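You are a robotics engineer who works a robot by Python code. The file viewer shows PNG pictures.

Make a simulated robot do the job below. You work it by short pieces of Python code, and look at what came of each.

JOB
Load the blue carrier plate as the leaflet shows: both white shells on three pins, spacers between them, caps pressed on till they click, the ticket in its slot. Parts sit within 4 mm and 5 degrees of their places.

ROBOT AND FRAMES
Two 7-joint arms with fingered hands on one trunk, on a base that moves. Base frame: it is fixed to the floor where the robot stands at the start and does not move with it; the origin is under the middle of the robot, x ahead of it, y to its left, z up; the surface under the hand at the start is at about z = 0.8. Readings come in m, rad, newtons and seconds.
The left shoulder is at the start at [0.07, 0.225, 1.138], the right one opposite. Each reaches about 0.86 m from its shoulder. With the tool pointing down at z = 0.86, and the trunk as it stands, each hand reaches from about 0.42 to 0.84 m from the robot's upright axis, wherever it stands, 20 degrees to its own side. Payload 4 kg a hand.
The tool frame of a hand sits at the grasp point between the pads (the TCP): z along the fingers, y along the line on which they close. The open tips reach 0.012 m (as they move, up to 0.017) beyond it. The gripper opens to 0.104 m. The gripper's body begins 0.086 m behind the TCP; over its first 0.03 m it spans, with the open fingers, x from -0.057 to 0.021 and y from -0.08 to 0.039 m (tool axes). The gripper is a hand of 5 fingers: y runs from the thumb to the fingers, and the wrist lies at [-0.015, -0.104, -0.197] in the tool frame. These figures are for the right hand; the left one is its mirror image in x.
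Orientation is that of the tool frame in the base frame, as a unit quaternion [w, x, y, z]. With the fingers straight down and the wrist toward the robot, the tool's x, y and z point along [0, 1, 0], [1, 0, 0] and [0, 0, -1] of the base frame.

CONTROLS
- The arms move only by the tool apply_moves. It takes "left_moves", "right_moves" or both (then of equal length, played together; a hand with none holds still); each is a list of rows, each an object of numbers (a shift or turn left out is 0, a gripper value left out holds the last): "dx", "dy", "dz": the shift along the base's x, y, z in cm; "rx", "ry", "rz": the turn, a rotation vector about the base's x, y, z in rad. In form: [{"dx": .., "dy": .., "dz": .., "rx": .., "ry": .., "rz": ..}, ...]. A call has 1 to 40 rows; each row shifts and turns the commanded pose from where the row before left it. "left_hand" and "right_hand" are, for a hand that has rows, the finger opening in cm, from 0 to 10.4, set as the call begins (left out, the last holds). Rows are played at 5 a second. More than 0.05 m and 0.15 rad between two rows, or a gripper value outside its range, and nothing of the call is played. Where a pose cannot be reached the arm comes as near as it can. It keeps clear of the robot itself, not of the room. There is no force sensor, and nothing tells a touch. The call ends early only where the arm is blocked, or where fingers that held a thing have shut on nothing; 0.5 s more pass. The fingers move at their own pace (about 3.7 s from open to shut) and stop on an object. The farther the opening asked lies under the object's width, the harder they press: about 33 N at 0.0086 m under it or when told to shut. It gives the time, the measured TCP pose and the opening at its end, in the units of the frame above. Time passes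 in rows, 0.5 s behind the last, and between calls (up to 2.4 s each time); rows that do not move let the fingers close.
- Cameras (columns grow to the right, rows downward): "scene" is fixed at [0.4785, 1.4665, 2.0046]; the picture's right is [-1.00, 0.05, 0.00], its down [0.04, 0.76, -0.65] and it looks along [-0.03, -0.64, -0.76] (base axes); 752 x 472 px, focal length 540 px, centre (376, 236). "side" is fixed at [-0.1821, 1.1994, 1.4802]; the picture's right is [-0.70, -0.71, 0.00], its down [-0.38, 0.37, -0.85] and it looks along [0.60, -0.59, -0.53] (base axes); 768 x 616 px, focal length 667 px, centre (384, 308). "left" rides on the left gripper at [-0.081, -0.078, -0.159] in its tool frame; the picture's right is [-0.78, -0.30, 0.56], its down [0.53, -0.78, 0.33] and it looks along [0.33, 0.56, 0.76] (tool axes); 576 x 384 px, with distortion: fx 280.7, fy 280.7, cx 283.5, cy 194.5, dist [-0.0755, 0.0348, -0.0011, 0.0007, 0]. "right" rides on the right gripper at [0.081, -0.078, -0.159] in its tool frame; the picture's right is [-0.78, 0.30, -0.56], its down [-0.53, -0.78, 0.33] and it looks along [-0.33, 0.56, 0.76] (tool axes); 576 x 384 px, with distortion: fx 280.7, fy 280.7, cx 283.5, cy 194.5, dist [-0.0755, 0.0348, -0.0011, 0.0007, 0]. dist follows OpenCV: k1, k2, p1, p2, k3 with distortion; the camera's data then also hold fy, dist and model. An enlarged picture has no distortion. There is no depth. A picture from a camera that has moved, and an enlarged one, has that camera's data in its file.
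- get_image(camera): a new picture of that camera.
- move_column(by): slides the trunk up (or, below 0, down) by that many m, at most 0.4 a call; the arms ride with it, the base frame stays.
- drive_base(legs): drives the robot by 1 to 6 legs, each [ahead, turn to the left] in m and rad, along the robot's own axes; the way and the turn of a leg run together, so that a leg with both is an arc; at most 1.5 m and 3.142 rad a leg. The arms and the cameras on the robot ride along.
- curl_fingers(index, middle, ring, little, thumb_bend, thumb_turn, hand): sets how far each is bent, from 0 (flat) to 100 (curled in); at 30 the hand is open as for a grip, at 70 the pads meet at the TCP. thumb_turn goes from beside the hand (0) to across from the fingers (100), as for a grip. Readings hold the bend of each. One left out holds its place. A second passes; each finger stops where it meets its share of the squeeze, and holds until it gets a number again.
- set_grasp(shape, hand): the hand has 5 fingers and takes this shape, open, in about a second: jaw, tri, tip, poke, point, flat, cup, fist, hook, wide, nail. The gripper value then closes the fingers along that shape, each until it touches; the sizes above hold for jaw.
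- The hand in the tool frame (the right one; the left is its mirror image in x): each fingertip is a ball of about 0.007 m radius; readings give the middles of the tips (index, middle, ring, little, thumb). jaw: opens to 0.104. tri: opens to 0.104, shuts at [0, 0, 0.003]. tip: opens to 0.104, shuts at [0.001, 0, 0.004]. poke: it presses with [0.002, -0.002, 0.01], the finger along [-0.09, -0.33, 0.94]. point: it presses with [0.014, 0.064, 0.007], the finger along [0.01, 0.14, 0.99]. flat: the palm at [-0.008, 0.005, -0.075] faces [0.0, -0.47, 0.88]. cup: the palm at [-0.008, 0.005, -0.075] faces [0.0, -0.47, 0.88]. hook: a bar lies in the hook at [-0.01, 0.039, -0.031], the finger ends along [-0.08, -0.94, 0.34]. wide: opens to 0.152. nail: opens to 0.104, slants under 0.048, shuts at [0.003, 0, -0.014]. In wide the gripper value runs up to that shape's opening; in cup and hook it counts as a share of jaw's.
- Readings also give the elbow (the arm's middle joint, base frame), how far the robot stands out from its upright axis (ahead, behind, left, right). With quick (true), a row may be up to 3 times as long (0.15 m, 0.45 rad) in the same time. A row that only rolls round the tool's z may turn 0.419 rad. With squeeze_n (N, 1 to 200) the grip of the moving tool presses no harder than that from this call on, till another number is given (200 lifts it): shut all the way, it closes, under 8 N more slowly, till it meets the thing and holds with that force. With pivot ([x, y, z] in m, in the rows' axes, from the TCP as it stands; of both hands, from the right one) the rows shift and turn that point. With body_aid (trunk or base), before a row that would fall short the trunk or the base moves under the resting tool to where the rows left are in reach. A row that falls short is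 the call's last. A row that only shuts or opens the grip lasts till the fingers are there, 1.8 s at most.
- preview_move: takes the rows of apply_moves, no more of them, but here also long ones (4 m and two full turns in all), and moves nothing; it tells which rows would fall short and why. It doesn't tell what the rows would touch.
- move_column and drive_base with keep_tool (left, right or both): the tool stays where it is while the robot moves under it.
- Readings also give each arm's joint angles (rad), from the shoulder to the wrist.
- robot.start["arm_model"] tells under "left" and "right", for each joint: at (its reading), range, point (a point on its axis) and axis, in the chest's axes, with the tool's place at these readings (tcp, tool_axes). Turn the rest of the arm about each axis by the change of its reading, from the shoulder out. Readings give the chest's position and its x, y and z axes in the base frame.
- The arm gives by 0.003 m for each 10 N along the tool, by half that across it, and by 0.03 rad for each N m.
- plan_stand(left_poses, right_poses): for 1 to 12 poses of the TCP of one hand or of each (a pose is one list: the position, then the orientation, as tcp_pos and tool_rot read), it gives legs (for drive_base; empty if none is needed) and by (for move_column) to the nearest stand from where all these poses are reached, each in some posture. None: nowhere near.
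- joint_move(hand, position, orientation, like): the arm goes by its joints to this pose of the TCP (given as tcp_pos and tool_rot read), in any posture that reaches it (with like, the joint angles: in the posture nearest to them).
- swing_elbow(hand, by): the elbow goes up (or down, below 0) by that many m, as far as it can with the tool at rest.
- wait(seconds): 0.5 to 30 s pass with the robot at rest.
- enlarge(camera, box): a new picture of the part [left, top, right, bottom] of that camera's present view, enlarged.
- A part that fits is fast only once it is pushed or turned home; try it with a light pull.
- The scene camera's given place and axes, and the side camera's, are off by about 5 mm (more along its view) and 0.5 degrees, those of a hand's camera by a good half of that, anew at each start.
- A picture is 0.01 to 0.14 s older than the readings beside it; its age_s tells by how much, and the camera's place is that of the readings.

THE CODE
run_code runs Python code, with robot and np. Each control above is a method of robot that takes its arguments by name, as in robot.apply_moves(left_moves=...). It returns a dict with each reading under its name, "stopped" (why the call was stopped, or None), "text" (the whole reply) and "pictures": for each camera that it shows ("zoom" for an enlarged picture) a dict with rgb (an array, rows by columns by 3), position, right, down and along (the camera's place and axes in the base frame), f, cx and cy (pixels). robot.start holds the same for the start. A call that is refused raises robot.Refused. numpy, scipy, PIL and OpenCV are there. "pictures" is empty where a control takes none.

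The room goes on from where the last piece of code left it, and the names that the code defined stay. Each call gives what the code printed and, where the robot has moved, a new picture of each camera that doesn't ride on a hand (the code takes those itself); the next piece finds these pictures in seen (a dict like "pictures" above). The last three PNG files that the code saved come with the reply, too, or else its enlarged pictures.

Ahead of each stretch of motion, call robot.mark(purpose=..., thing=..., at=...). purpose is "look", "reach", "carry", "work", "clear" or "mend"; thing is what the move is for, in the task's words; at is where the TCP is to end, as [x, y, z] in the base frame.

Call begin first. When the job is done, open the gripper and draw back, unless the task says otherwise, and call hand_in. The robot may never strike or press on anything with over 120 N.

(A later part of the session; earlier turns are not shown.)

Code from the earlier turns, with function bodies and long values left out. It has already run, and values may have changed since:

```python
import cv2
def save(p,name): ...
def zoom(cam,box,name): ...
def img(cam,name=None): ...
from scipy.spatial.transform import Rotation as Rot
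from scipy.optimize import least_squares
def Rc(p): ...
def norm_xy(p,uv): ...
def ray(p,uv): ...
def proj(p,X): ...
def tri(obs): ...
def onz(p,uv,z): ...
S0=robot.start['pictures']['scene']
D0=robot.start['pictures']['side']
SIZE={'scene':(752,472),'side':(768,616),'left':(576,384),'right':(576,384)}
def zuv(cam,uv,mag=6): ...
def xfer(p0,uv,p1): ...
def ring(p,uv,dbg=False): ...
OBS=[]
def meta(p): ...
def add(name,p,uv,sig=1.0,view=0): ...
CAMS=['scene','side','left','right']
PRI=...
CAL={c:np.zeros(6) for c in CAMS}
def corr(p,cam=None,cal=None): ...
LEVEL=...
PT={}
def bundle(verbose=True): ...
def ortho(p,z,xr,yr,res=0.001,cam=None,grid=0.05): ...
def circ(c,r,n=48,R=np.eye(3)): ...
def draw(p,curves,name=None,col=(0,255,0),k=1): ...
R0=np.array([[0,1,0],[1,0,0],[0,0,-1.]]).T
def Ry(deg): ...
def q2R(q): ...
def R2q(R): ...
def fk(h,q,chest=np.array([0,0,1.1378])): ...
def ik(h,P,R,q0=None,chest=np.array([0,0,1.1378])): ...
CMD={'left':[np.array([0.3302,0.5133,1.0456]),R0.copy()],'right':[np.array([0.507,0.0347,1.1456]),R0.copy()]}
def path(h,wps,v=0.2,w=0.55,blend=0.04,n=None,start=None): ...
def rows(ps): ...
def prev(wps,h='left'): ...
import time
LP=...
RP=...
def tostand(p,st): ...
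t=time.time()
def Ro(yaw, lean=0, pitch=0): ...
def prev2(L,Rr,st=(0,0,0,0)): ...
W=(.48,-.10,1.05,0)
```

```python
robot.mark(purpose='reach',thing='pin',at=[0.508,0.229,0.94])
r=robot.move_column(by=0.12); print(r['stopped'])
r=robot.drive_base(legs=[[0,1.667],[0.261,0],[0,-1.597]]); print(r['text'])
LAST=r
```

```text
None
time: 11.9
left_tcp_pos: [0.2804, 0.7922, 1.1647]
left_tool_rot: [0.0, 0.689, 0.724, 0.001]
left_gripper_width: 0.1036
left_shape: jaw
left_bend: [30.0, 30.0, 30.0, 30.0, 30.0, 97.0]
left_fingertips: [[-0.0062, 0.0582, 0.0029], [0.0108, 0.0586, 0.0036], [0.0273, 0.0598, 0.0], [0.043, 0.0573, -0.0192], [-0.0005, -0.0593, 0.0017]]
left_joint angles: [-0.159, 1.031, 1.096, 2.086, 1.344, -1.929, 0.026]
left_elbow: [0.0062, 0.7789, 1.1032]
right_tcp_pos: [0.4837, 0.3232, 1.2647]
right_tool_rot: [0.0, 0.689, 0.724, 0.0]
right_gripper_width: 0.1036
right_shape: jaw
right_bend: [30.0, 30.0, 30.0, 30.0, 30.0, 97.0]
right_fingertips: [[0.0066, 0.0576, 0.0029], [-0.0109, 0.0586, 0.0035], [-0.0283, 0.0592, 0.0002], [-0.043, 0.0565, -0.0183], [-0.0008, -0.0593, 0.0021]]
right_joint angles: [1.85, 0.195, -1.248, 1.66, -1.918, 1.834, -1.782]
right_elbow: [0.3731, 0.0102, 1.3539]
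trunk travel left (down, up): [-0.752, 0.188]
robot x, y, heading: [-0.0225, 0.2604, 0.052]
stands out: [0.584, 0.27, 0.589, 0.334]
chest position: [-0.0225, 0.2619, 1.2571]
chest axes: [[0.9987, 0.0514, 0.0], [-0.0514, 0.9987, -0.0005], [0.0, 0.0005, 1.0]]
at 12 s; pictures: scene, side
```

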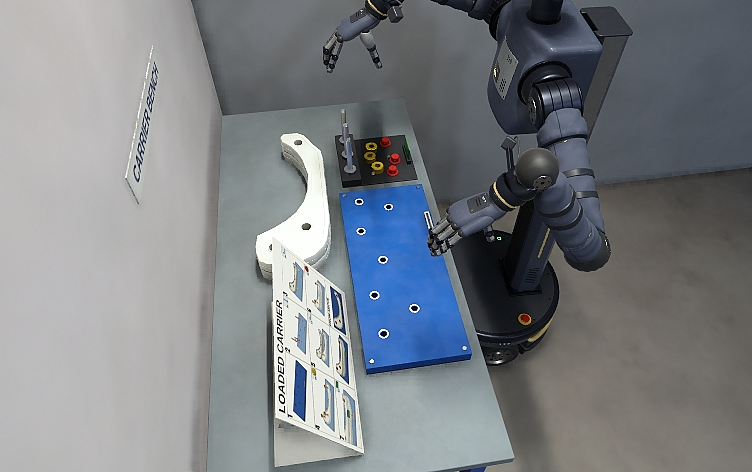

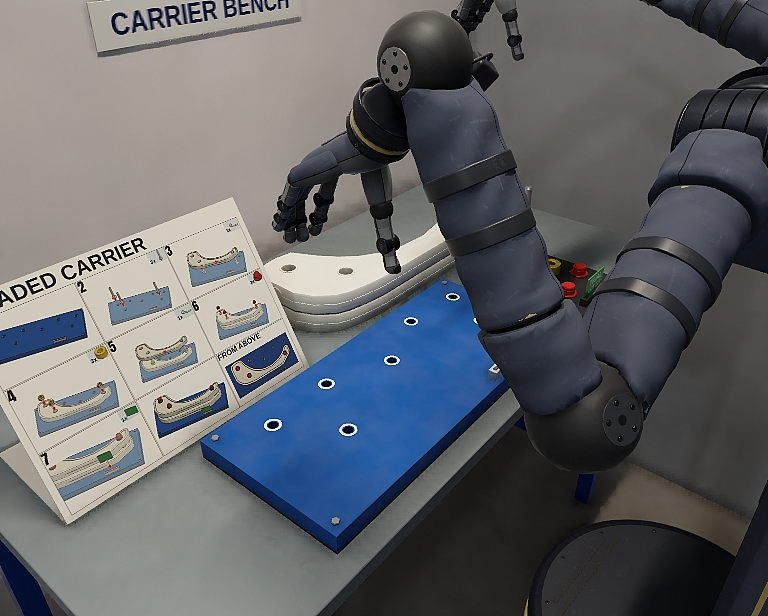

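```python
from scipy.ndimage import map_coordinates, gaussian_filter1d
def fitcirc(p,c,r,sign=-1,chan=(1,0,0),search=0.003,free_r=True,arc=None,it=3,tol=0.0004):
    """centre of a level circle of radius r near c, in plane z=c[2]; sign -1: darker outside"""
    q=corr(p); im=cv2.GaussianBlur(p['rgb'].astype(np.float32)@np.array(chan,np.float32),(0,0),0.8); c=np.array(c,float).copy(); r0=r
    th=np.linspace(0,2*np.pi,90,endpoint=False) if arc is None else np.radians(np.linspace(arc[0],arc[1],70))
    for k in range(it):
        s=np.linspace(-search,search,81); D=np.c_[np.cos(th),np.sin(th),0*th]
        P=c+D[:,None,:]*(r+s)[None,:,None]; uv=proj(q,P.reshape(-1,3))
        v=map_coordinates(im,[uv[:,1],uv[:,0]],order=1,mode='nearest').reshape(len(th),-1)
        g=gaussian_filter1d(v,1.5,axis=1,order=1); g=np.abs(g) if sign==0 else g*sign
        j=g.argmax(1); w=g.max(1); E=(c+D*(r+s[j])[:,None])[:,:2]; ok=w>0.3*np.percentile(w,80)
        f=lambda x: np.r_[np.linalg.norm(E[ok]-x[:2],axis=1)-x[2],(x[2]-r0)*(0.3 if free_r else 30)]/tol
        x=least_squares(f,np.r_[c[:2],r],loss='soft_l1',x_scale=1e-3).x
        x=least_squares(f,x,loss='cauchy',f_scale=0.5,x_scale=1e-3).x
        c[:2]=x[:2]; r=x[2] if free_r else r0; inl=(np.abs(f(x)[:-1])<1).sum()/len(th); search=max(search*0.5,0.001)
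    return c,r,inl,proj(q,c)
def snap(cam):
    p=img(cam); p['cam']=cam; return p
def zat(cam,X,mag=5,base=None):
    base=base or (S0 if cam=='scene' else D0 if cam=='side' else snap(cam))
    return zuv(cam,proj(corr(base,cam),X),mag)
def inview(p,X,m=15):
    q=corr(p); c=(np.array(X)-q['position'])@Rc(q)
    if c[2]<0.05 or np.hypot(c[0],c[1])/c[2]>1.35: return False
    u,v=proj(q,X); W,Hh=SIZE[p['cam']]; return m<u<W-m and m<v<Hh-m
VIEW=[0]
FEAT={**{'h%d'%i:dict(r=.013,sign=-1,chan=(1,0,0),search=.004) for i in range(1,8)},**{n:dict(r=.0135,sign=1,chan=(.33,.33,.33),search=.004,tol=.0006) for n in('shA','shB','shC')}}
def harvest(cam,names,p=None,mininl=0.75,new=True):
    p=p or snap(cam)
    if new: VIEW[0]+=1
    for n in names:
        if not inview(p,PT[n]): continue
        dist=np.linalg.norm(PT[n]-p['position']); z=zat(cam,PT[n],min(6,max(2.5,dist*11)),p)
        c,r,inl,uv=fitcirc(z,PT[n],**FEAT[n]); ok=inl>mininl and abs(r-FEAT[n]['r'])<.001
        print(cam,n,np.round((c-PT[n])[:2]*1000,1),'r %.1f inl %.2f'%(r*1000,inl),'' if ok else 'SKIP')
        if ok: add(n,z,uv,0.7,VIEW[0])
    return p
HN=['h%d'%i for i in range(1,8)]
pl=harvest('left',HN+['shA','shB','shC']); vl=VIEW[0]; save(pl,'l.png')
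pr=harvest('right',HN+['shA','shB','shC']); vr=VIEW[0]; save(pr,'r.png')
zr=zat('right',[.46,.17,.87],2.6,pr); draw(zr,[PT[n] for n in('p1t','p2t','p3t','s1','s2','s3','c1','c2','c3','bA','bB','peg1')],'z1.png',k=2);
```

```text
left h1 [-0.1  1.3] r 12.5 inl 1.00 
left h2 [-0.1  1.1] r 12.5 inl 1.00 
left h3 [-0.1  1.3] r 12.5 inl 1.00 
left h4 [-0.1  1.3] r 12.5 inl 1.00 
left h5 [-0.1  1.5] r 12.5 inl 1.00 
left shA [0.4 1.5] r 13.7 inl 0.99 
left shB [0.2 1.4] r 13.7 inl 0.97 
right h5 [0.  2.1] r 12.5 inl 1.00 
right h6 [0.3 2. ] r 12.5 inl 1.00 
right h7 [0.3 1.9] r 12.5 inl 1.00 
right shA [0.1 3.1] r 13.7 inl 0.99 
right shB [0.2 2.7] r 13.7 inl 0.98 
right shC [0.8 1.6] r 13.6 inl 1.00
at 12 s; pictures: l.png, r.png, z1.png
```

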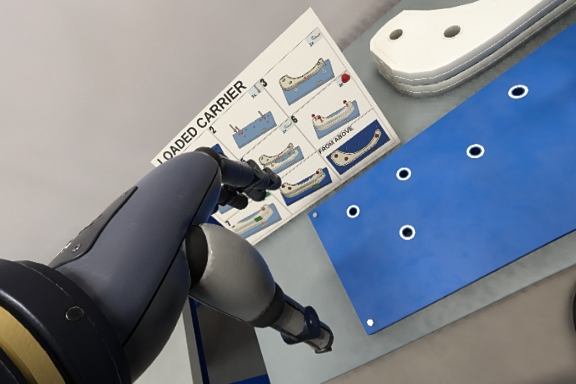

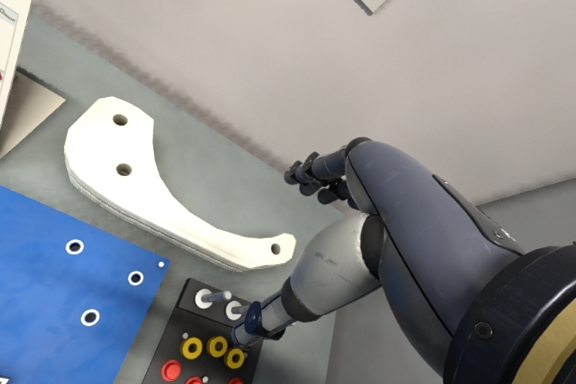

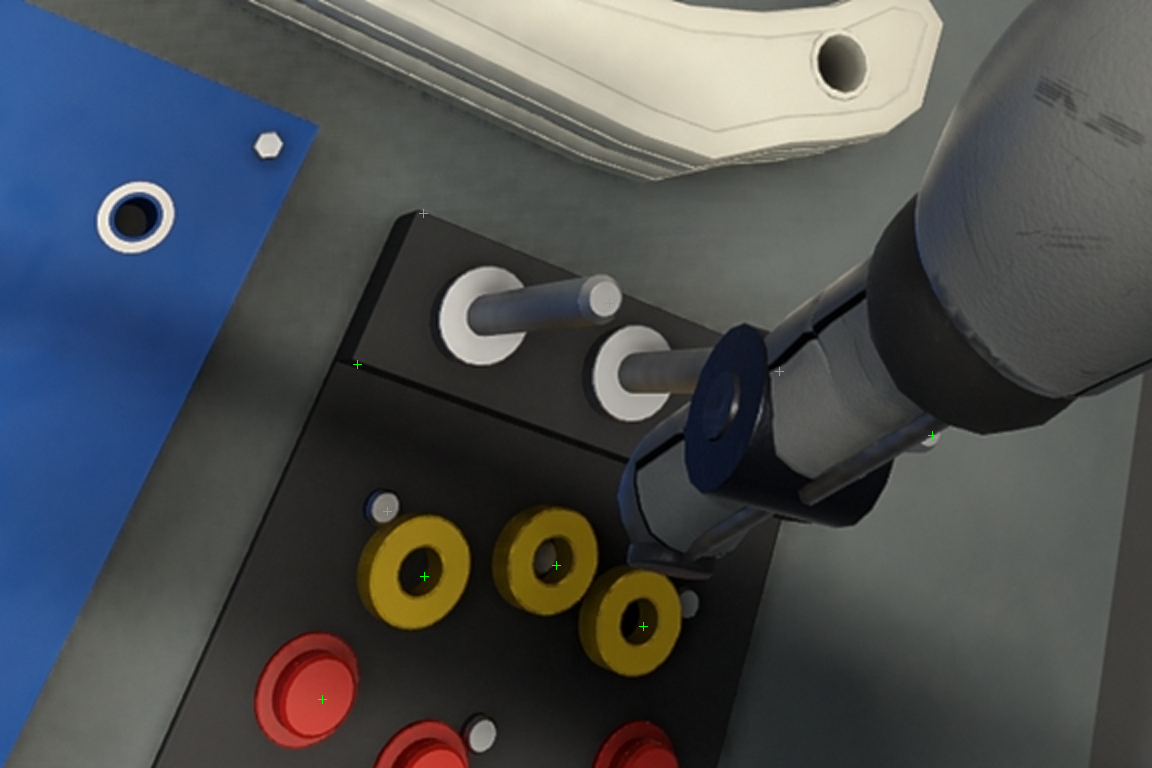

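```python
for n in HN: FEAT[n]['r']=.0125
for n in('shA','shB','shC'): FEAT[n]['r']=.0137
for n,uv in dict(p1t=(605,299),s1=(420,572),s2=(552,560.5),s3=(639,622),peg1=(384,506.5),peg2=(482,735),boltR1=(269,145),bA=(419,210),bB=(353.5,360)).items(): add(n,zr,np.array(uv)/2-0.25,1.0,vr)
from scipy.sparse import lil_matrix
def bundle(verbose=1,show=None):
    names=sorted({o[0] for o in OBS}); names=[n for n in names if sum(o[0]==n for o in OBS)>1]
    obs=[o for o in OBS if o[0] in names]
    views=sorted({(o[1],o[5]) for o in obs}); vi=np.array([views.index((o[1],o[5])) for o in obs]); ni=np.array([names.index(o[0]) for o in obs])
    vm=[next(o[2] for o in obs if (o[1],o[5])==v) for v in views]; ci=np.array([CAMS.index(v[0]) for v in views])
    VP=np.array([m['position'] for m in vm]); VR=Rot.from_matrix([Rc(m) for m in vm]).as_matrix()
    F=np.array([o[2]['f'] for o in obs])[:,None]; C=np.array([[o[2]['cx'],o[2]['cy']] for o in obs]); UV=np.array([o[3] for o in obs]); SG=np.array([o[4] for o in obs])[:,None]
    VS=np.array([[.0005]*3+[.001]*3 if v[0] in('left','right') else [1e-5]*6 for v in views]); PR=np.array([PRI[c] for c in CAMS])
    X0=[PT[n] if n in PT else tri([(corr(o[2],o[1]),o[3]) for o in obs if o[0]==n])[0] for n in names]
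    x0=np.r_[np.concatenate([CAL[c] for c in CAMS]),np.zeros(6*len(views)),np.ravel(X0)]; nv=24+6*len(views)
    LI=[[names.index(n) for n in L if n in names] for L in LEVEL]
    def res(x):
        cal=x[:24].reshape(4,6); V=x[24:nv].reshape(-1,6); P=x[nv:].reshape(-1,3); E=cal[ci]+V
        o=VP+np.einsum('vij,vj->vi',VR,E[:,:3]); R=VR@Rot.from_rotvec(E[:,3:]).as_matrix()
        cc=np.einsum('ni,nij->nj',P[ni]-o[vi],R[vi])
        return np.concatenate([((cc[:,:2]/cc[:,2:]*F+C-UV)/SG).ravel(),(cal/PR).ravel(),(V/VS).ravel()]+[(P[L,2]-P[L,2].mean())/.0002 for L in LI if L])
    s=least_squares(res,x0,loss='soft_l1',f_scale=2,x_scale=1e-3); x=s.x
    CAL.update(dict(zip(CAMS,x[:24].reshape(4,6)))); PT.update(dict(zip(names,x[nv:].reshape(-1,3))))
    sd=np.sqrt(np.diag(np.linalg.inv(s.jac.T@s.jac)))
    for i,c in enumerate(CAMS): print(c,np.round(CAL[c][:3]*1000,1),np.round(np.degrees(CAL[c][3:]),2),'sd',np.round(sd[6*i:6*i+3]*1000,1))
    if verbose:
        for v,e in zip(views,x[24:nv].reshape(-1,6)):
            if v[0] in('left','right'): print(v,np.round(e*1000,1))
    for i,n in enumerate(names):
        if show is None or n in show: print(n,PT[n],np.round(sd[nv+3*i:nv+3*i+3]*1000,1))
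    for o,rr in zip(obs,s.fun[:2*len(obs)].reshape(-1,2)):
        if np.linalg.norm(rr)>2.5: print('res',o[0],o[1],o[5],rr*o[4])
bundle()
def sync(r,hs=('left','right')):
    for h in hs: CMD[h]=[np.array(r[h+'_tcp_pos']),q2R(r[h+'_tool_rot'])]
sync(LAST); print(LAST['left_tool_rot'],LAST['left_tcp_pos'],meta(pl))
CH=np.array(LAST['chest position']); CR=np.array(LAST['chest axes']).T
def fkw(h,q):
    p,R,pts=fk(h,q,np.zeros(3)); return CH+CR@p,CR@R,CH+pts@CR.T
def ikw(h,P,R,q0):
    q,e,el=ik(h,CR.T@(np.array(P)-CH),CR.T@R,q0,np.zeros(3)); return q,e,CH+CR@el
WR=np.array([.50,-.07,1.04])
q,e,el=ikw('right',WR,Ry(-10),[.3,.4,0,2,-.4,1.7,-.2]); print(q,e,el)
for t in np.linspace(0,1,6):
    p,R,pts=fkw('right',np.array(LAST['right_joint angles'])*(1-t)+q*t); print(p,pts[3],pts[5])
```

```text
scene [-1.8  4.7 -5.5] [-0.46 -0.32 -0.25] sd [3.4 3.4 3.8]
side [2.1 2.7 1.7] [-0.29 -0.02 -0.06] sd [2.4 2.4 2.8]
left [-0.4 -0.1 -2.6] [-0.02  0.05 -0.09] sd [1.6 1.6 2. ]
right [0.2 0.2 1.5] [-0.12  0.22  0.16] sd [1.6 1.6 2.1]
('left', 0) [-0.   0.1 -0.  -0.1 -0.2 -0.2]
('left', 1) [-0.  -0.1 -0.   0.1  0.2  0.1]
('right', 0) [-0.1 -0.1  0.   0.2  0.   0.3]
('right', 2) [ 0.1  0.1  0.  -0.4  0.2 -0.2]
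bA [0.534  0.271  0.8282] [2.2 1.9 2.4]
bB [0.474  0.2643 0.8282] [2.1 1.8 2.3]
bC [0.4974 0.0467 0.8283] [2.2 2.2 2.4]
bD [0.5573 0.0519 0.8283] [2.3 2.3 2.4]
boltR1 [0.5268 0.3365 0.8334] [2.2 1.8 2.6]
boltR2 [0.3021 0.3122 0.8342] [2.  1.8 2.4]
c1 [0.3738 0.2142 0.8226] [2.1 2.2 2.4]
c2 [0.3629 0.1598 0.8226] [2.1 1.9 2.4]
c3 [0.389  0.075  0.8226] [2.1 2.  2.4]
h1 [0.4342 0.811  0.8305] [2.2 1.9 2.2]
h2 [0.352  0.7414 0.8305] [2.1 1.8 2.2]
h3 [0.4518 0.6968 0.8305] [2.1 1.8 2.2]
h4 [0.4239 0.5828 0.8305] [2.1 1.7 2.2]
h5 [0.4808 0.478  0.8305] [2.1 1.7 2.2]
h6 [0.4834 0.3622 0.8305] [2.1 1.7 2.2]
h7 [0.3967 0.388  0.8305] [2.  1.7 2.2]
p1t [0.5083 0.2287 0.9596] [2.  1.8 2.2]
p2t [0.516  0.1592 0.9596] [2.  1.8 2.2]
p3t [0.5234 0.0888 0.9596] [2.1 1.9 2.2]
peg1 [0.4353 0.2209 0.8101] [2.1 1.9 2.3]
peg2 [0.3811 0.1439 0.8098] [2.1 2.  2.6]
s1 [0.4206 0.1997 0.8222] [2.1 1.9 2.3]
s2 [0.4426 0.1511 0.8223] [2.1 1.9 2.3]
s3 [0.4365 0.1048 0.8222] [2.1 2.  2.3]
shA [0.7145 0.5631 0.8782] [2.4 1.9 2.3]
shB [0.6312 0.4949 0.8782] [2.2 1.8 2.3]
shC [0.6704 0.1408 0.8782] [2.2 2.  2.3]
shK [0.7624 0.52   0.8766] [2.6 2.1 2.5]
slA [0.2876 0.508  0.8459] [2.  1.7 2.2]
slB [0.2737 0.5063 0.8459] [2.  1.7 2.2]
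slC [0.2824 0.4254 0.8459] [2.  1.7 2.2]
slD [0.2962 0.4265 0.8459] [2.  1.7 2.2]
res bA scene 0 [3.5167 1.3402]
[0.0, 0.689, 0.724, 0.001] [0.2804, 0.7922, 1.1647] {'position': array([0.2059, 0.7067, 1.325 ]), 'right': array([-0.2566, -0.7901, -0.5567]), 'down': array([-0.8033,  0.4946, -0.3319]), 'along': array([ 0.5376,  0.362 , -0.7616]), 'f': 280.7, 'cx': 283.5, 'cy': 194.5, 'fy': 280.7, 'dist': array([-0.0755,  0.0348, -0.0011,  0.0007,  0.    ]), 'model': 'radial', 'age_s': 0.025, 'cam': 'left'}
[ 0.6036  1.1959 -0.5054  2.1021 -2.2836  1.4311 -2.2451] 0.0008530716507306839 [ 0.1624 -0.2581  1.1603]
[0.4825 0.3229 1.2645] [0.3737 0.0114 1.3536] [0.3793 0.3025 1.4619]
[0.5174 0.2663 1.2178] [ 0.3751 -0.0539  1.2757] [0.4306 0.2166 1.4179]
[0.541  0.1922 1.1631] [ 0.3454 -0.1165  1.2072] [0.4567 0.1295 1.3607]
[0.5457 0.1051 1.1078] [ 0.2916 -0.1734  1.1607] [0.4548 0.0485 1.3043]
[0.5299 0.0138 1.0634] [ 0.2258 -0.2216  1.1445] [ 0.4304 -0.019   1.2611]
[ 0.5  -0.07  1.04] [ 0.1624 -0.2581  1.1603] [ 0.3946 -0.0666  1.2373]
at 12 s; pictures: none, as the robot has not moved
```

```python
W=(.52,-.13,1.10,-10)
prev2([(.508,.229,1.0,-10),(.508,.229,.94,-10),(.434,.81,.99,15),(.434,.81,.89,15),(.523,.089,1.0,-25),(.523,.089,.94,-25),(.397,.388,1.0,-15),(.397,.388,.89,-15)],[W]*8)
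prev2([(.436,.105,.9,-10),(.436,.105,.82,-10),(.389,.075,.82,-50),(.32,.12,.9,6),(.32,.12,.84,6),(.32,.12,.92,6),(.285,.466,.92,6),(.285,.466,.86,6)],[W]*8)
prev2([(.4,.74,1.05,10)]*10,[W,(.523,.09,.94,0),(.397,.388,1.0,30),(.397,.388,.89,30),(.436,.105,.82,0),(.389,.075,.82,-20),(.32,.12,.9,6),(.32,.12,.84,6),(.32,.12,.92,6),(.285,.466,.86,6)])
zt=zat('scene',[.33,.13,.83],6); save(zt,'z1.png')
zt2=zat('side',[.33,.13,.83],6); save(zt2,'z2.png')
```

```text
every row is in reach
left hand would fall short: row 1, 2, 3, 4, 5, 6, 7, 8 (row 1: joint 4 at its end (1 is at the shoulder); short by 0.568 m and 0.175 rad; another posture of the arm reaches the last pose; with body_aid the robot looks for a place from which the rows are in reach)
right hand would fall short: row 7, 8, 9, 10 (row 7: joint 3, 5 at its end (1 is at the shoulder); short by 0.037 m and 0.157 rad; another posture of the arm reaches the last pose; with body_aid the robot looks for a place from which the rows are in reach)
at 12 s; pictures: scene, side, z1.png, z2.png
```

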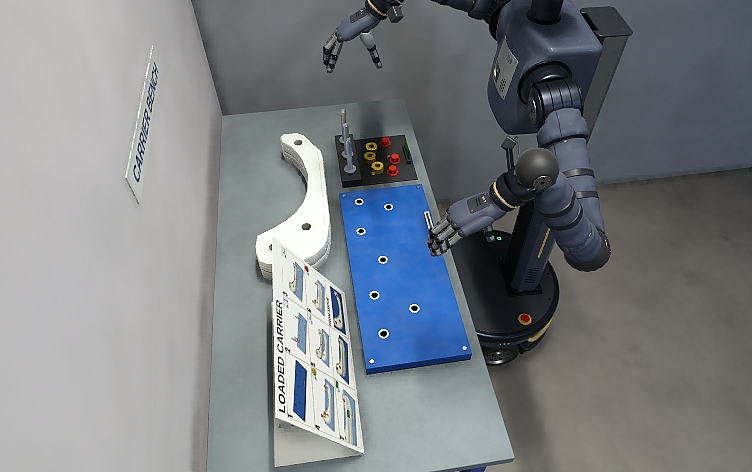

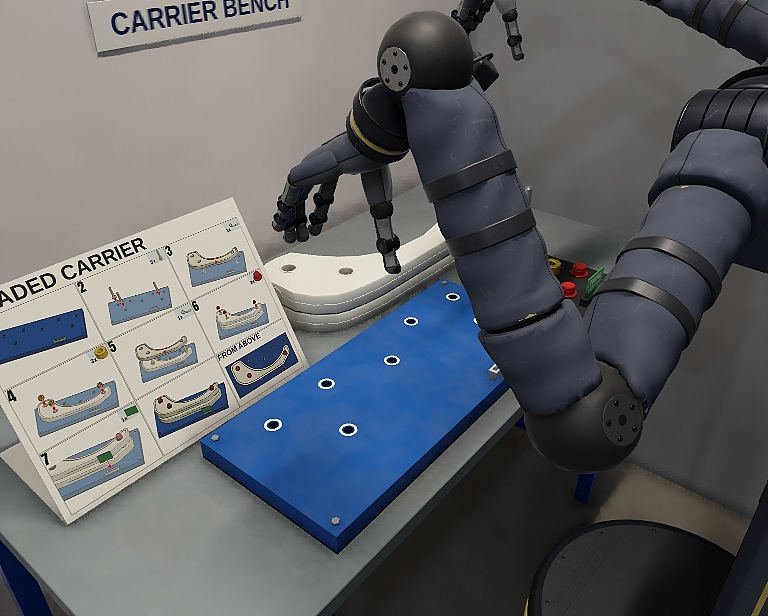

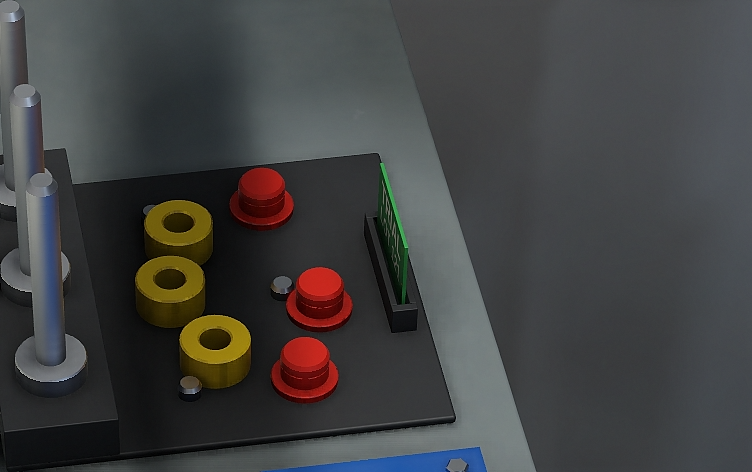

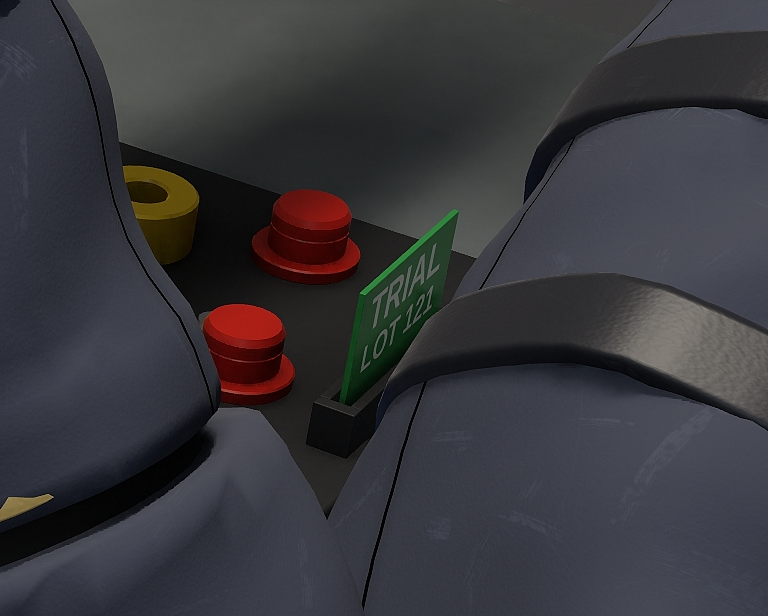

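```python
add('tk1',zt,(405,247),1.5); add('tk2',zt,(383,164.5),1.5); add('tk1',zt2,(361,293.5),1.5); add('tk2',zt2,(457,211),1.5)
add('c3',zt2,(312,207),1.5); add('c2',zt2,(244,322.5),1.5)
bundle(0,['tk1','tk2','c2','c3'])
prev2([(.5,.4,1.,-10),(.436,.105,.9,-10),(.436,.105,.82,-10),(.389,.075,.82,-50),(.32,.14,.9,6),(.32,.14,.84,6),(.32,.14,.9,6),(.285,.466,.9,6),(.285,.466,.87,6)],[W]*9)
prev2([(.5,.4,1.,-10),(.32,.14,.9,6,15),(.32,.14,.84,6,15),(.32,.14,.9,6,15),(.285,.466,.9,6,15),(.285,.466,.87,6,15)],[W]*6)
```

```text
scene [-1.9  5.  -5.3] [-0.45 -0.32 -0.25] sd [3.3 3.4 3.8]
side [2.3 2.6 1.7] [-0.29 -0.04 -0.05] sd [2.4 2.4 2.8]
left [-0.4 -0.  -2.6] [-0.02  0.04 -0.1 ] sd [1.6 1.6 2. ]
right [0.2 0.2 1.5] [-0.12  0.21  0.15] sd [1.6 1.6 2.1]
c2 [0.3626 0.1593 0.8232] [2.1 1.9 2.3]
c3 [0.3889 0.075  0.8232] [2.1 2.  2.3]
tk1 [0.3182 0.1715 0.8575] [2.1 2.4 2.5]
tk2 [0.3244 0.1034 0.858 ] [2.1 2.5 2.5]
left hand would fall short: row 8 (row 8: joint 4 at its end (1 is at the shoulder); short by 0.071 m and 0.0 rad; another posture of the arm reaches the last pose; with body_aid the robot looks for a place from which the rows are in reach)
left hand would fall short: row 5, 6 (row 5: joint 4 at its end (1 is at the shoulder); short by 0.103 m and 0.0 rad; another posture of the arm reaches the last pose; with body_aid the robot looks for a place from which the rows are in reach)
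at 12 s; pictures: scene, side
```

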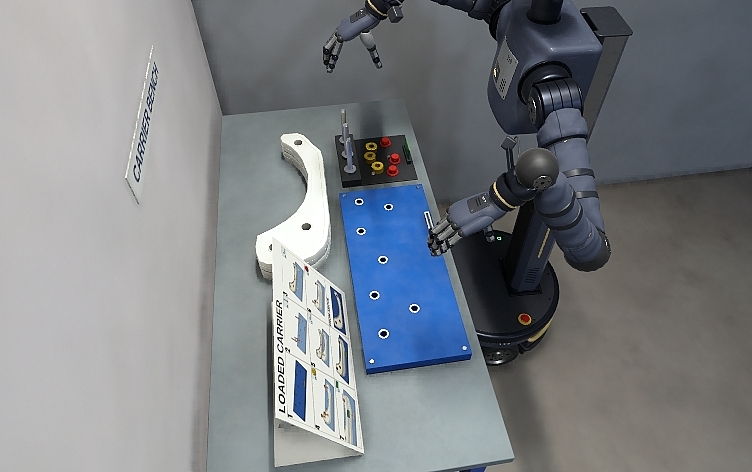

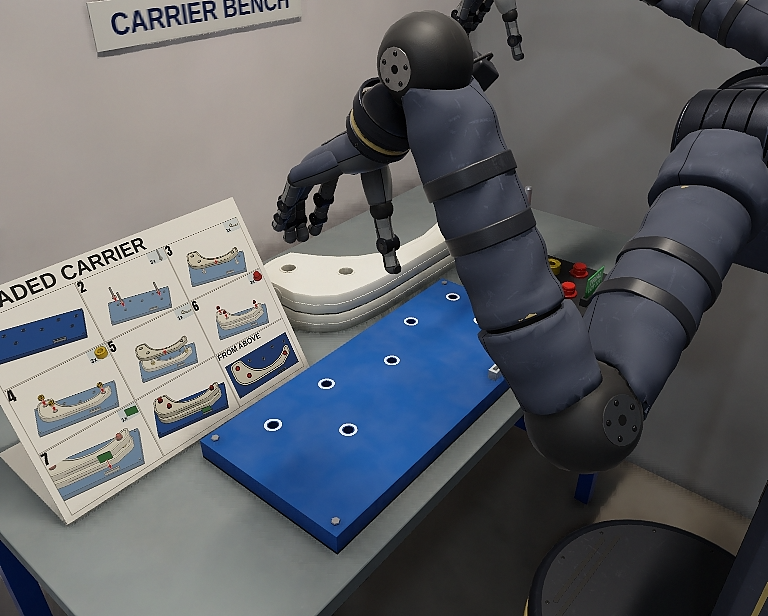

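```python
def brief(r,hs=('left',)):
    print('t',r['time'],'stopped',r['stopped'],'chest z',r['chest position'][2])
    for h in hs:
        e=Rot.from_matrix(q2R(r[h+'_tool_rot'])@CMD[h][1].T).as_rotvec()
        print(h,'tcp',r[h+'_tcp_pos'],'err mm',np.round((np.array(r[h+'_tcp_pos'])-CMD[h][0])*1000,1),'deg',np.round(np.degrees(e),2),'w',r[h+'_gripper_width'],'\n  q',r[h+'_joint angles'],'elbow',r[h+'_elbow'],'\n  tips',r[h+'_fingertips'],r[h+'_bend'])
def play(PS,check=True,quiet=False,**kw):
    global LAST
    mv={h+'_moves':rows(ps) for h,ps in PS.items()}
    if check:
        t=robot.preview_move(**mv)['text']
        if not t.startswith('every row'): raise RuntimeError(t)
    r=robot.apply_moves(**mv,**kw); LAST=r
    for h,ps in PS.items(): CMD[h]=[np.array(ps[-1][0]),ps[-1][1]]
    if not quiet or r['stopped']: brief(r,tuple(PS))
    if r['stopped']: print(r['text']); raise RuntimeError('stopped')
    return r
def go(wps,h='left',v=0.2,w=0.55,blend=0.04,n=None,pre=0,post=0,**kw):
    ps=path(h,wps,v,w,blend,n); return play({h:[ps[0]]*pre+ps+[ps[-1]]*post},**kw)
def grip(cm,h='left',n=1,**kw):
    return play({h:[tuple(CMD[h])]*(n+1)},check=False,**{h+'_hand':cm},**kw)
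def mark(p,t,at): robot.mark(purpose=p,thing=t,at=[float(x) for x in at])
mark('reach','pin',[.508,.229,.94])
r=robot.set_grasp(shape='tri',hand='left'); print(r['left_fingertips'],r['left_bend'])
L=path('left',[((.47,.52,1.06),Ro(-3)),((.508,.227,.995),Ro(-15))],blend=0.2)
Rr=path('right',[((.58,-.08,1.06),Ro(12,-14))],n=len(L)-4); Rr=Rr+[Rr[-1]]*3
r=play({'left':L,'right':Rr},left_hand=4.5)
pl=harvest('left',HN+['shA','shB','shC']); vl=VIEW[0]; save(pl,'l.png')
```

```text
[[-0.0081, 0.058, 0.003], [0.009, 0.0583, 0.0036], [0.0247, -0.0071, -0.0528], [0.0356, -0.0092, -0.0573], [-0.0005, -0.0593, 0.0017]] [31.0, 30.0, 94.0, 93.0, 30.0, 97.0]
t 17.4 stopped None chest z 1.2571
left tcp [0.5078, 0.2285, 0.9969] err mm [-0.2  1.5  1.9] deg [0.04 0.32 0.14] w 0.043 
  q [0.922, 0.134, -1.028, 1.752, 0.424, -1.627, 0.834] elbow [0.3011, 0.5308, 1.0687] 
  tips [[-0.009, 0.0288, 0.0038], [0.0081, 0.0294, 0.004], [0.025, -0.0065, -0.0553], [0.036, -0.0076, -0.0622], [0.0001, -0.0307, 0.0024]] [53.0, 53.0, 95.0, 96.0, 54.0, 100.0]
right tcp [0.5787, -0.0803, 1.0599] err mm [-1.3 -0.3 -0.1] deg [-0.26 -0.18 -0.07] w 0.1036 
  q [1.25, 1.243, -1.19, 1.593, -1.569, 0.97, -2.916] elbow [0.1957, -0.258, 1.2248] 
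  tips [[0.0066, 0.0576, 0.0029], [-0.0109, 0.0586, 0.0035], [-0.0283, 0.0592, 0.0002], [-0.043, 0.0565, -0.0183], [-0.0008, -0.0593, 0.0021]] [30.0, 30.0, 30.0, 30.0, 30.0, 97.0]
left h6 [-0.1  2.3] r 12.6 inl 1.00 
left shA [-0.6  0.7] r 14.3 inl 0.50 SKIP
left shB [34.2 13.7] r 54.0 inl 0.37 SKIP
left shC [1.1 1.8] r 13.8 inl 0.96
at 17 s; pictures: scene, side, l.png
```

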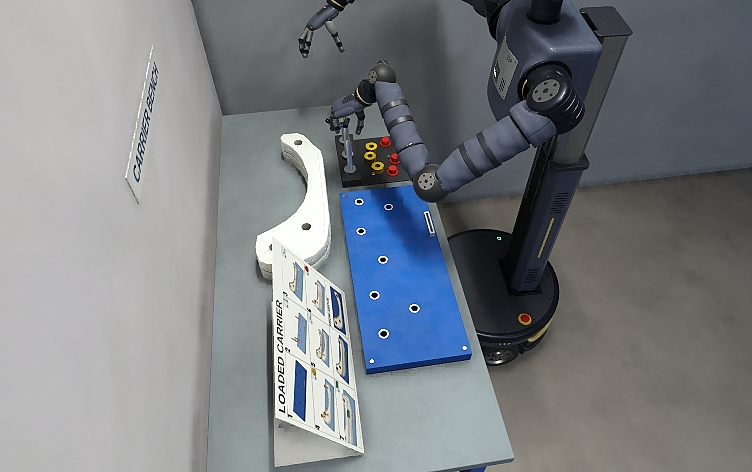

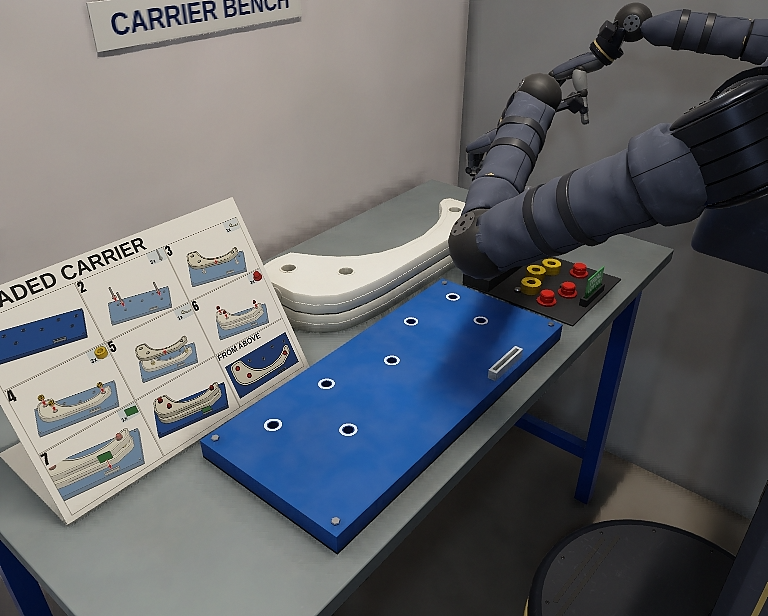

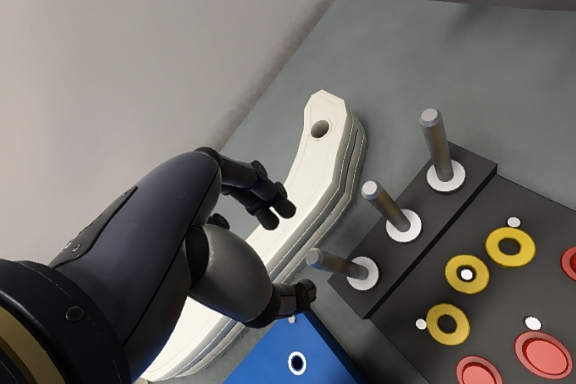

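```python
za=zuv('left',(320,250),3.5); zb=zuv('left',(410,165),2.6); zc=zuv('left',(490,300),2.4)
N=('p1t','p2t','p3t','s1','s2','s3','c1','c2','c3','bA','bB','bC','peg1','peg2')
def tipsW(r,h='left'): return np.array(r[h+'_tcp_pos'])+np.array(r[h+'_fingertips'])@q2R(r[h+'_tool_rot']).T
draw(za,[PT[n] for n in N]+list(tipsW(LAST)),'z1.png',k=2,col=(255,0,255));draw(zb,[PT[n] for n in N],'z2.png',k=2,col=(255,0,255));draw(zc,[PT[n] for n in N],'z3.png',k=2,col=(255,0,255));
print(meta(pl))
print((np.array(pl['position'])-LAST['left_tcp_pos'])@q2R(LAST['left_tool_rot']), q2R(LAST['left_tool_rot']).T@Rc(pl))
print(robot.get_image(camera='left')['text'])
```

```text
{'position': array([0.4133, 0.171 , 1.157 ]), 'right': array([-0.4884, -0.674 , -0.5543]), 'down': array([-0.6146,  0.7166, -0.3299]), 'along': array([ 0.6195,  0.1795, -0.7641]), 'f': 280.7, 'cx': 283.5, 'cy': 194.5, 'fy': 280.7, 'dist': array([-0.0755,  0.0348, -0.0011,  0.0007,  0.    ]), 'model': 'radial', 'age_s': 0.027, 'cam': 'left'}
[-0.0799 -0.0775 -0.1596] [[-0.7763  0.5352  0.333 ]
 [-0.2961 -0.776   0.557 ]
 [ 0.5565  0.3339  0.7607]]
taken
at 17 s; pictures: z1.png, z2.png, z3.png
```

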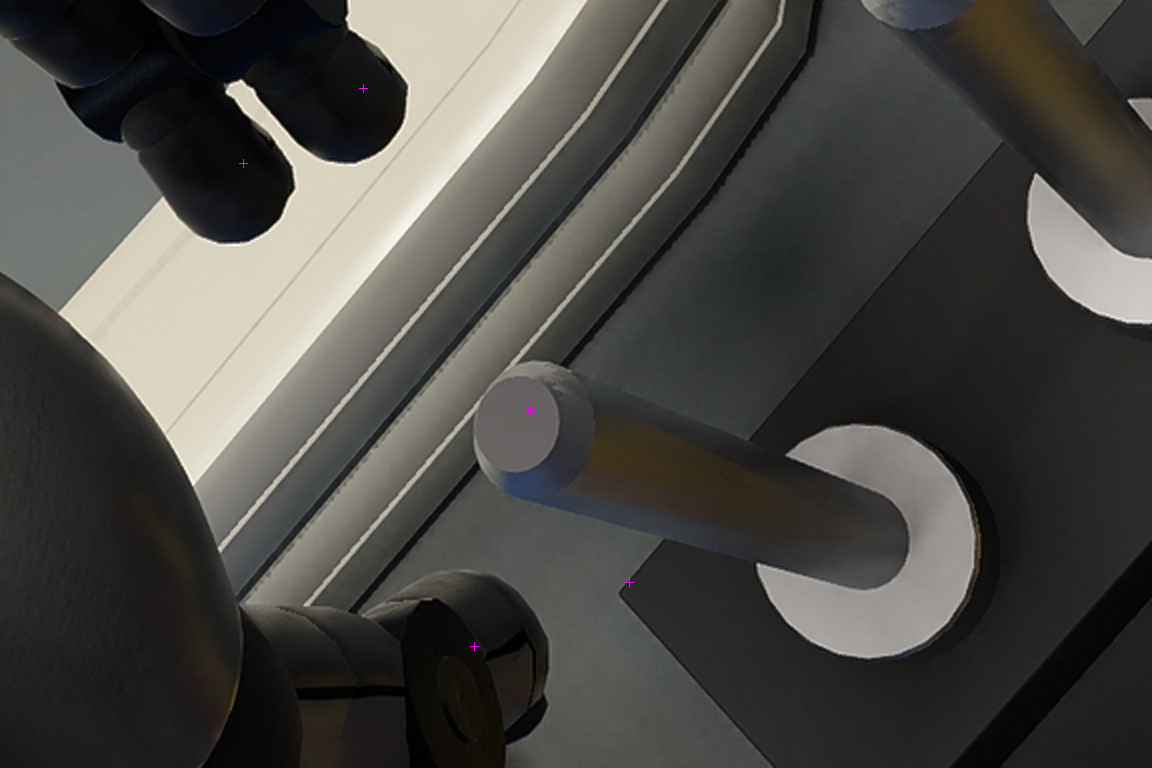

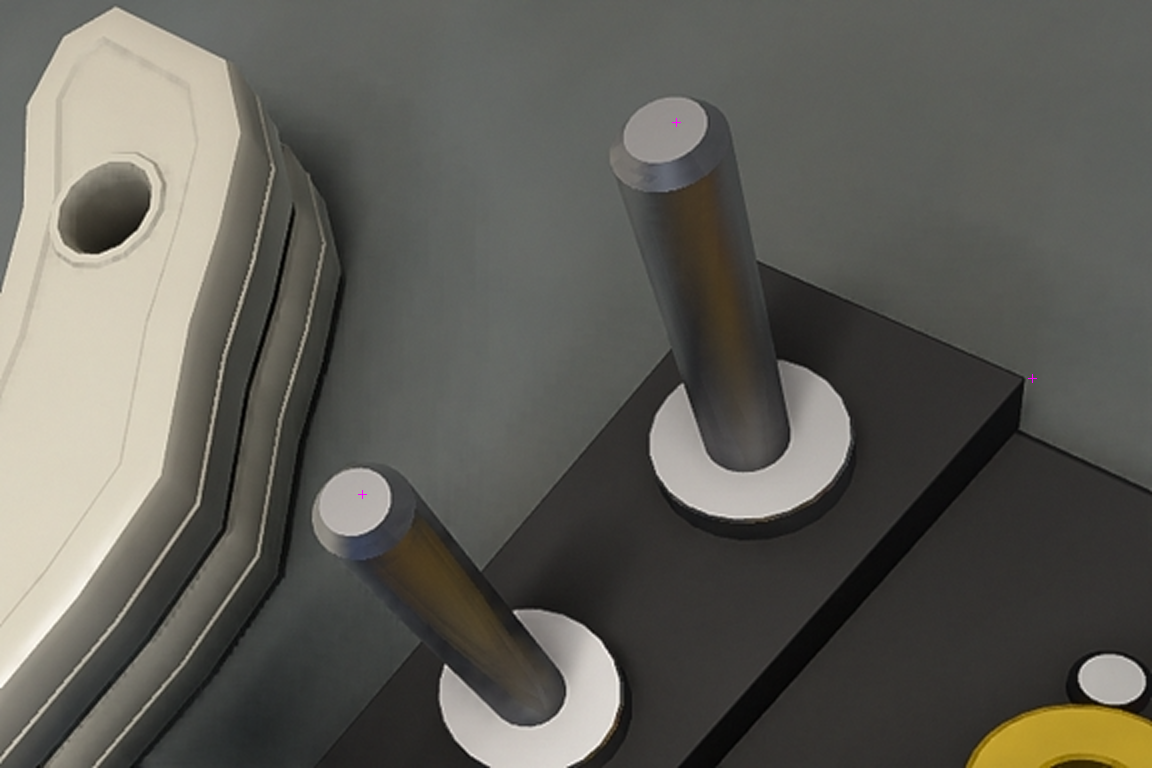

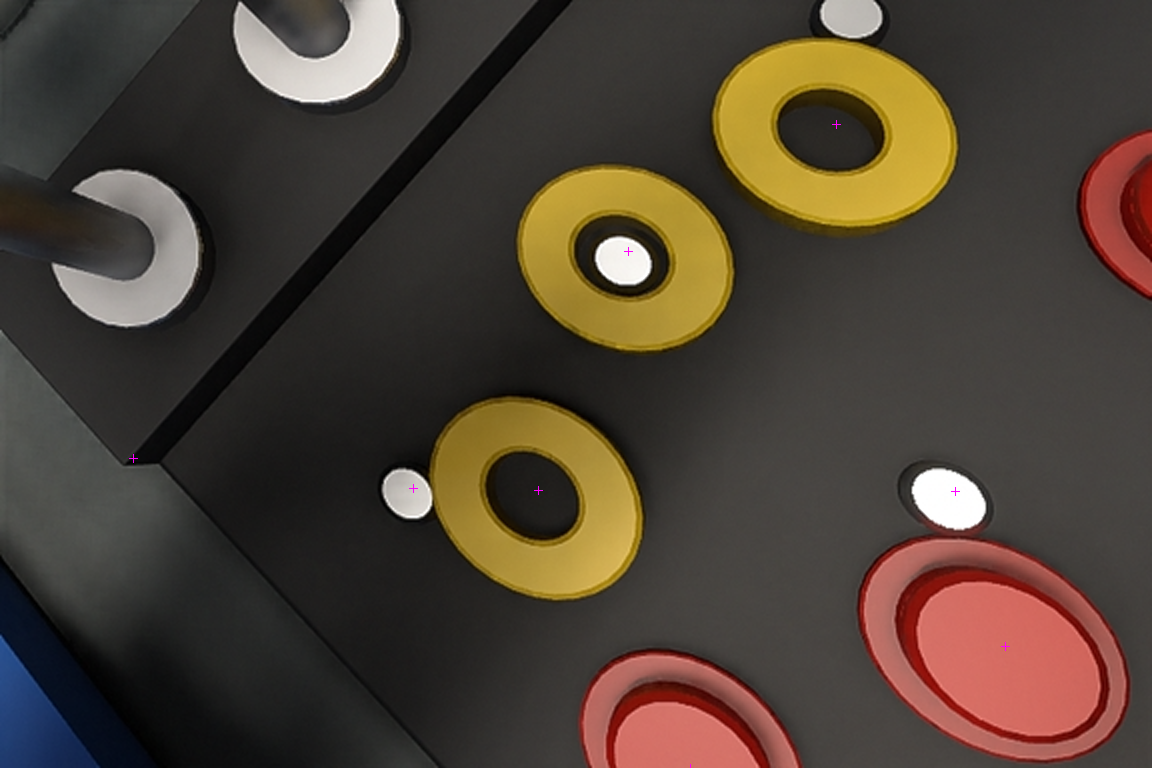

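```python
k2=lambda uv: np.array(uv)/2-0.25
for n,uv in dict(p1t=(517,424.5),bA=(619,594)).items(): add(n,za,k2(uv),.8,vl)
for n,uv in dict(p2t=(355.5,502),p3t=(665,130.5),bC=(1025,379)).items(): add(n,zb,k2(uv),.8,vl)
for n,uv in dict(s1=(533,495),s2=(622,256),s3=(831,130.5),peg1=(407,493.5),peg2=(949,498.5),c2=(1006,657),bB=(124,464)).items(): add(n,zc,k2(uv),.8,vl)
MOUNT={'left':(np.array([-.081,-.078,-.159]),Rot.from_matrix(R0.T@np.array([[-0.2967,-0.7763,-0.5561],[-0.7761,0.5354,-0.3332],[0.5564,0.3327,-0.7614]]).T).as_matrix()),
       'right':(np.array([.081,-.078,-.159]),Rot.from_matrix(R0.T@np.array([[0.2967,-0.7763,0.5561],[-0.7761,-0.5354,-0.3332],[0.5564,-0.3327,-0.7614]]).T).as_matrix())}
TOBS=[('left',np.array(LAST['left_fingertips'][0]),meta(za),k2((347,102)),2.5),('left',np.array(LAST['left_fingertips'][1]),meta(za),k2((231,181)),2.5)]
import inspect
def bundle(verbose=0,show=None):
    names=sorted({o[0] for o in OBS}); names=[n for n in names if sum(o[0]==n for o in OBS)>1]
    obs=[o for o in OBS if o[0] in names]
    views=sorted({(o[1],o[5]) for o in obs}); vi=np.array([views.index((o[1],o[5])) for o in obs]); ni=np.array([names.index(o[0]) for o in obs])
    vm=[next(o[2] for o in obs if (o[1],o[5])==v) for v in views]; ci=np.array([CAMS.index(v[0]) for v in views])
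    VP=np.array([m['position'] for m in vm]); VR=Rot.from_matrix([Rc(m) for m in vm]).as_matrix()
    F=np.array([o[2]['f'] for o in obs])[:,None]; C=np.array([[o[2]['cx'],o[2]['cy']] for o in obs]); UV=np.array([o[3] for o in obs]); SG=np.array([o[4] for o in obs])[:,None]
    VS=np.array([[.0004]*3+[.0008]*3 if v[0] in('left','right') else [1e-5]*6 for v in views]); PR=np.array([PRI[c] for c in CAMS])
    X0=[PT[n] if n in PT else tri([(corr(o[2],o[1]),o[3]) for o in obs if o[0]==n])[0] for n in names]
    x0=np.r_[np.concatenate([CAL[c] for c in CAMS]),np.zeros(6*len(views)),np.ravel(X0)]; nv=24+6*len(views)
    LI=[[names.index(n) for n in L if n in names] for L in LEVEL]
    def res(x):
        cal=x[:24].reshape(4,6); V=x[24:nv].reshape(-1,6); P=x[nv:].reshape(-1,3); E=cal[ci]+V
        o=VP+np.einsum('vij,vj->vi',VR,E[:,:3]); R=VR@Rot.from_rotvec(E[:,3:]).as_matrix()
        cc=np.einsum('ni,nij->nj',P[ni]-o[vi],R[vi]); T=[]
        for cam,X,m,uv,s in TOBS:
            e=cal[CAMS.index(cam)]; t,M=MOUNT[cam]; c=(X-t-M@e[:3])@(M@Rot.from_rotvec(e[3:]).as_matrix()); T.append((c[:2]/c[2]*m['f']+[m['cx'],m['cy']]-uv)/s)
        return np.concatenate([((cc[:,:2]/cc[:,2:]*F+C-UV)/SG).ravel(),(cal/PR).ravel(),(V/VS).ravel()]+[(P[L,2]-P[L,2].mean())/.0002 for L in LI if L]+T)
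    s=least_squares(res,x0,loss='soft_l1',f_scale=2,x_scale=1e-3); x=s.x
    CAL.update(dict(zip(CAMS,x[:24].reshape(4,6)))); PT.update(dict(zip(names,x[nv:].reshape(-1,3))))
    sd=np.sqrt(np.diag(np.linalg.inv(s.jac.T@s.jac)))
    for i,c in enumerate(CAMS): print(c,np.round(CAL[c][:3]*1000,1),np.round(np.degrees(CAL[c][3:]),2),'sd',np.round(sd[6*i:6*i+3]*1000,1))
    print('tips res',np.round(s.fun[-2*len(TOBS):],1))
    if verbose:
        for v,e in zip(views,x[24:nv].reshape(-1,6)):
            if v[0] in('left','right'): print(v,np.round(e*1000,1))
    for i,n in enumerate(names):
        if show is None or n in show: print(n,PT[n],np.round(sd[nv+3*i:nv+3*i+3]*1000,1))
    for o,rr in zip(obs,s.fun[:2*len(obs)].reshape(-1,2)):
        if np.linalg.norm(rr)>2.5: print('res',o[0],o[1],o[5],rr*o[4])
bundle(1,['p1t','p2t','p3t','h1','h2','h7','s1','s2','s3','c1','c2','c3','bA'])
for n,z in (('p1t',zc),('p3t',zb)):
    for zz in (.838,.840): print(n,zz,fitcirc(z,np.r_[PT[n][:2],zz],.018,-1,(.33,.33,.33))[:3])
```

```text
scene [-2.2  4.8 -2.3] [-0.42 -0.36 -0.18] sd [3.  3.2 2.7]
side [1.5 1.8 4.6] [-0.23 -0.02 -0.02] sd [1.9 2.2 1.7]
left [-0.2 -1.7 -1.9] [ 0.04  0.01 -0.09] sd [0.5 0.6 1.9]
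right [-0.1 -0.5  1.4] [-0.07  0.33  0.16] sd [1.2 1.2 1.6]
tips res [ 0.4  0.3 -0.3 -0.5]
('left', 0) [-0.3  0.2 -0.1 -0.3 -0.7 -0.2]
('left', 1) [ 0.  -0.1 -0.2  0.2  0.4 -0. ]
('left', 3) [ 0.3 -0.1  0.2  0.1  0.3  0.2]
('right', 0) [-0.1 -0.2 -0.1  0.3 -0.2  0.3]
('right', 2) [ 0.1  0.2  0.2 -0.4  0.3 -0.2]
bA [0.5347 0.2716 0.8301] [1.4 0.8 1.8]
c1 [0.375  0.2152 0.8247] [1.4 1.2 1.9]
c2 [0.3635 0.1593 0.8247] [1.3 0.8 1.9]
c3 [0.3903 0.0754 0.8247] [1.3 1.  1.9]
h1 [0.4358 0.81   0.8319] [1.4 1.1 1.8]
h2 [0.3537 0.7405 0.8319] [1.3 1.  1.8]
h7 [0.3982 0.3879 0.8319] [1.2 0.8 1.8]
p1t [0.5091 0.229  0.9606] [1.3 0.7 1.7]
p2t [0.5167 0.1593 0.9606] [1.3 0.7 1.7]
p3t [0.5244 0.0896 0.9606] [1.3 0.8 1.7]
s1 [0.422  0.1997 0.8236] [1.3 0.8 1.8]
s2 [0.4441 0.1513 0.8237] [1.3 0.8 1.8]
s3 [0.4378 0.1052 0.8237] [1.3 0.8 1.9]
res bA scene 0 [4.2242 1.6242]
p1t 0.838 (array([0.511 , 0.2302, 0.838 ]), np.float64(0.018748985279921238), np.float64(0.8333333333333334))
p1t 0.84 (array([0.5104, 0.2298, 0.84  ]), np.float64(0.01863351857753482), np.float64(0.8333333333333334))
p3t 0.838 (array([0.5266, 0.0885, 0.838 ]), np.float64(0.018729008276014713), np.float64(0.8333333333333334))
p3t 0.84 (array([0.5259, 0.089 , 0.84  ]), np.float64(0.018612695567716386), np.float64(0.8333333333333334))
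at 17 s; pictures: none, as the robot has not moved
```

```python
def tcpc(p):
    t,M=MOUNT[p['cam']]; R=Rot.from_matrix(Rc(p)).as_matrix()@M.T; return np.array(p['position'])-R@t,R
def camerr(p):
    P,R=tcpc(p); h=p['cam']; print('cam tcp',P,'err mm',np.round((P-CMD[h][0])*1000,1),'deg',np.round(np.degrees(Rot.from_matrix(R@CMD[h][1].T).as_rotvec()),2))
camerr(pl); pr=snap('right'); camerr(pr)
CMD['left']=list(tcpc(pl)); CMD['right']=list(tcpc(pr))
go([((.5094,.2292,.935),Ro(-15))],v=0.08,left_hand=3.4)
r=grip(0,n=2,squeeze_n=20)
pl=snap('left'); camerr(pl); za=zuv('left',(310,250),3); save(za,'z1.png')
zs=zat('scene',[.509,.229,.92],6); save(zs,'z2.png')
```

```text
cam tcp [0.5087 0.2294 0.9976] err mm [0.7 2.4 2.6] deg [0.04 0.27 0.15]
cam tcp [ 0.5782 -0.0822  1.06  ] err mm [-1.8 -2.2 -0. ] deg [-0.32  0.   -0.14]
t 19.0 stopped None chest z 1.2571
left tcp [0.5084, 0.2277, 0.9333] err mm [-1.  -1.5 -1.7] deg [ 0.14 -0.18  0.05] w 0.0329 
  q [0.822, 0.155, -1.086, 1.698, 0.332, -1.485, 0.845] elbow [0.2827, 0.5366, 1.0389] 
  tips [[-0.0096, 0.0238, 0.0036], [0.0093, 0.024, 0.0029], [0.025, -0.0065, -0.0553], [0.0359, -0.0082, -0.0608], [0.0007, -0.0248, 0.0024]] [57.0, 56.0, 95.0, 96.0, 58.0, 100.0]
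t 21.3 stopped None chest z 1.2571
left tcp [0.5086, 0.2275, 0.933] err mm [-0.8 -1.7 -2. ] deg [ 0.14 -0.18  0.05] w 0.0061 
  q [0.822, 0.155, -1.086, 1.696, 0.33, -1.485, 0.845] elbow [0.2827, 0.5366, 1.0389] 
  tips [[-0.0079, 0.0075, 0.0036], [0.0083, 0.0101, 0.0037], [0.0243, -0.0084, -0.0615], [0.0361, -0.0083, -0.068], [-0.0015, -0.0128, 0.0031]] [70.0, 67.0, 100.0, 100.0, 66.0, 100.0]
cam tcp [0.5079 0.2271 0.9346] err mm [-1.5 -2.1 -0.4] deg [ 0.16 -0.24  0.18]
at 21 s; pictures: scene, side, z1.png, z2.png
```

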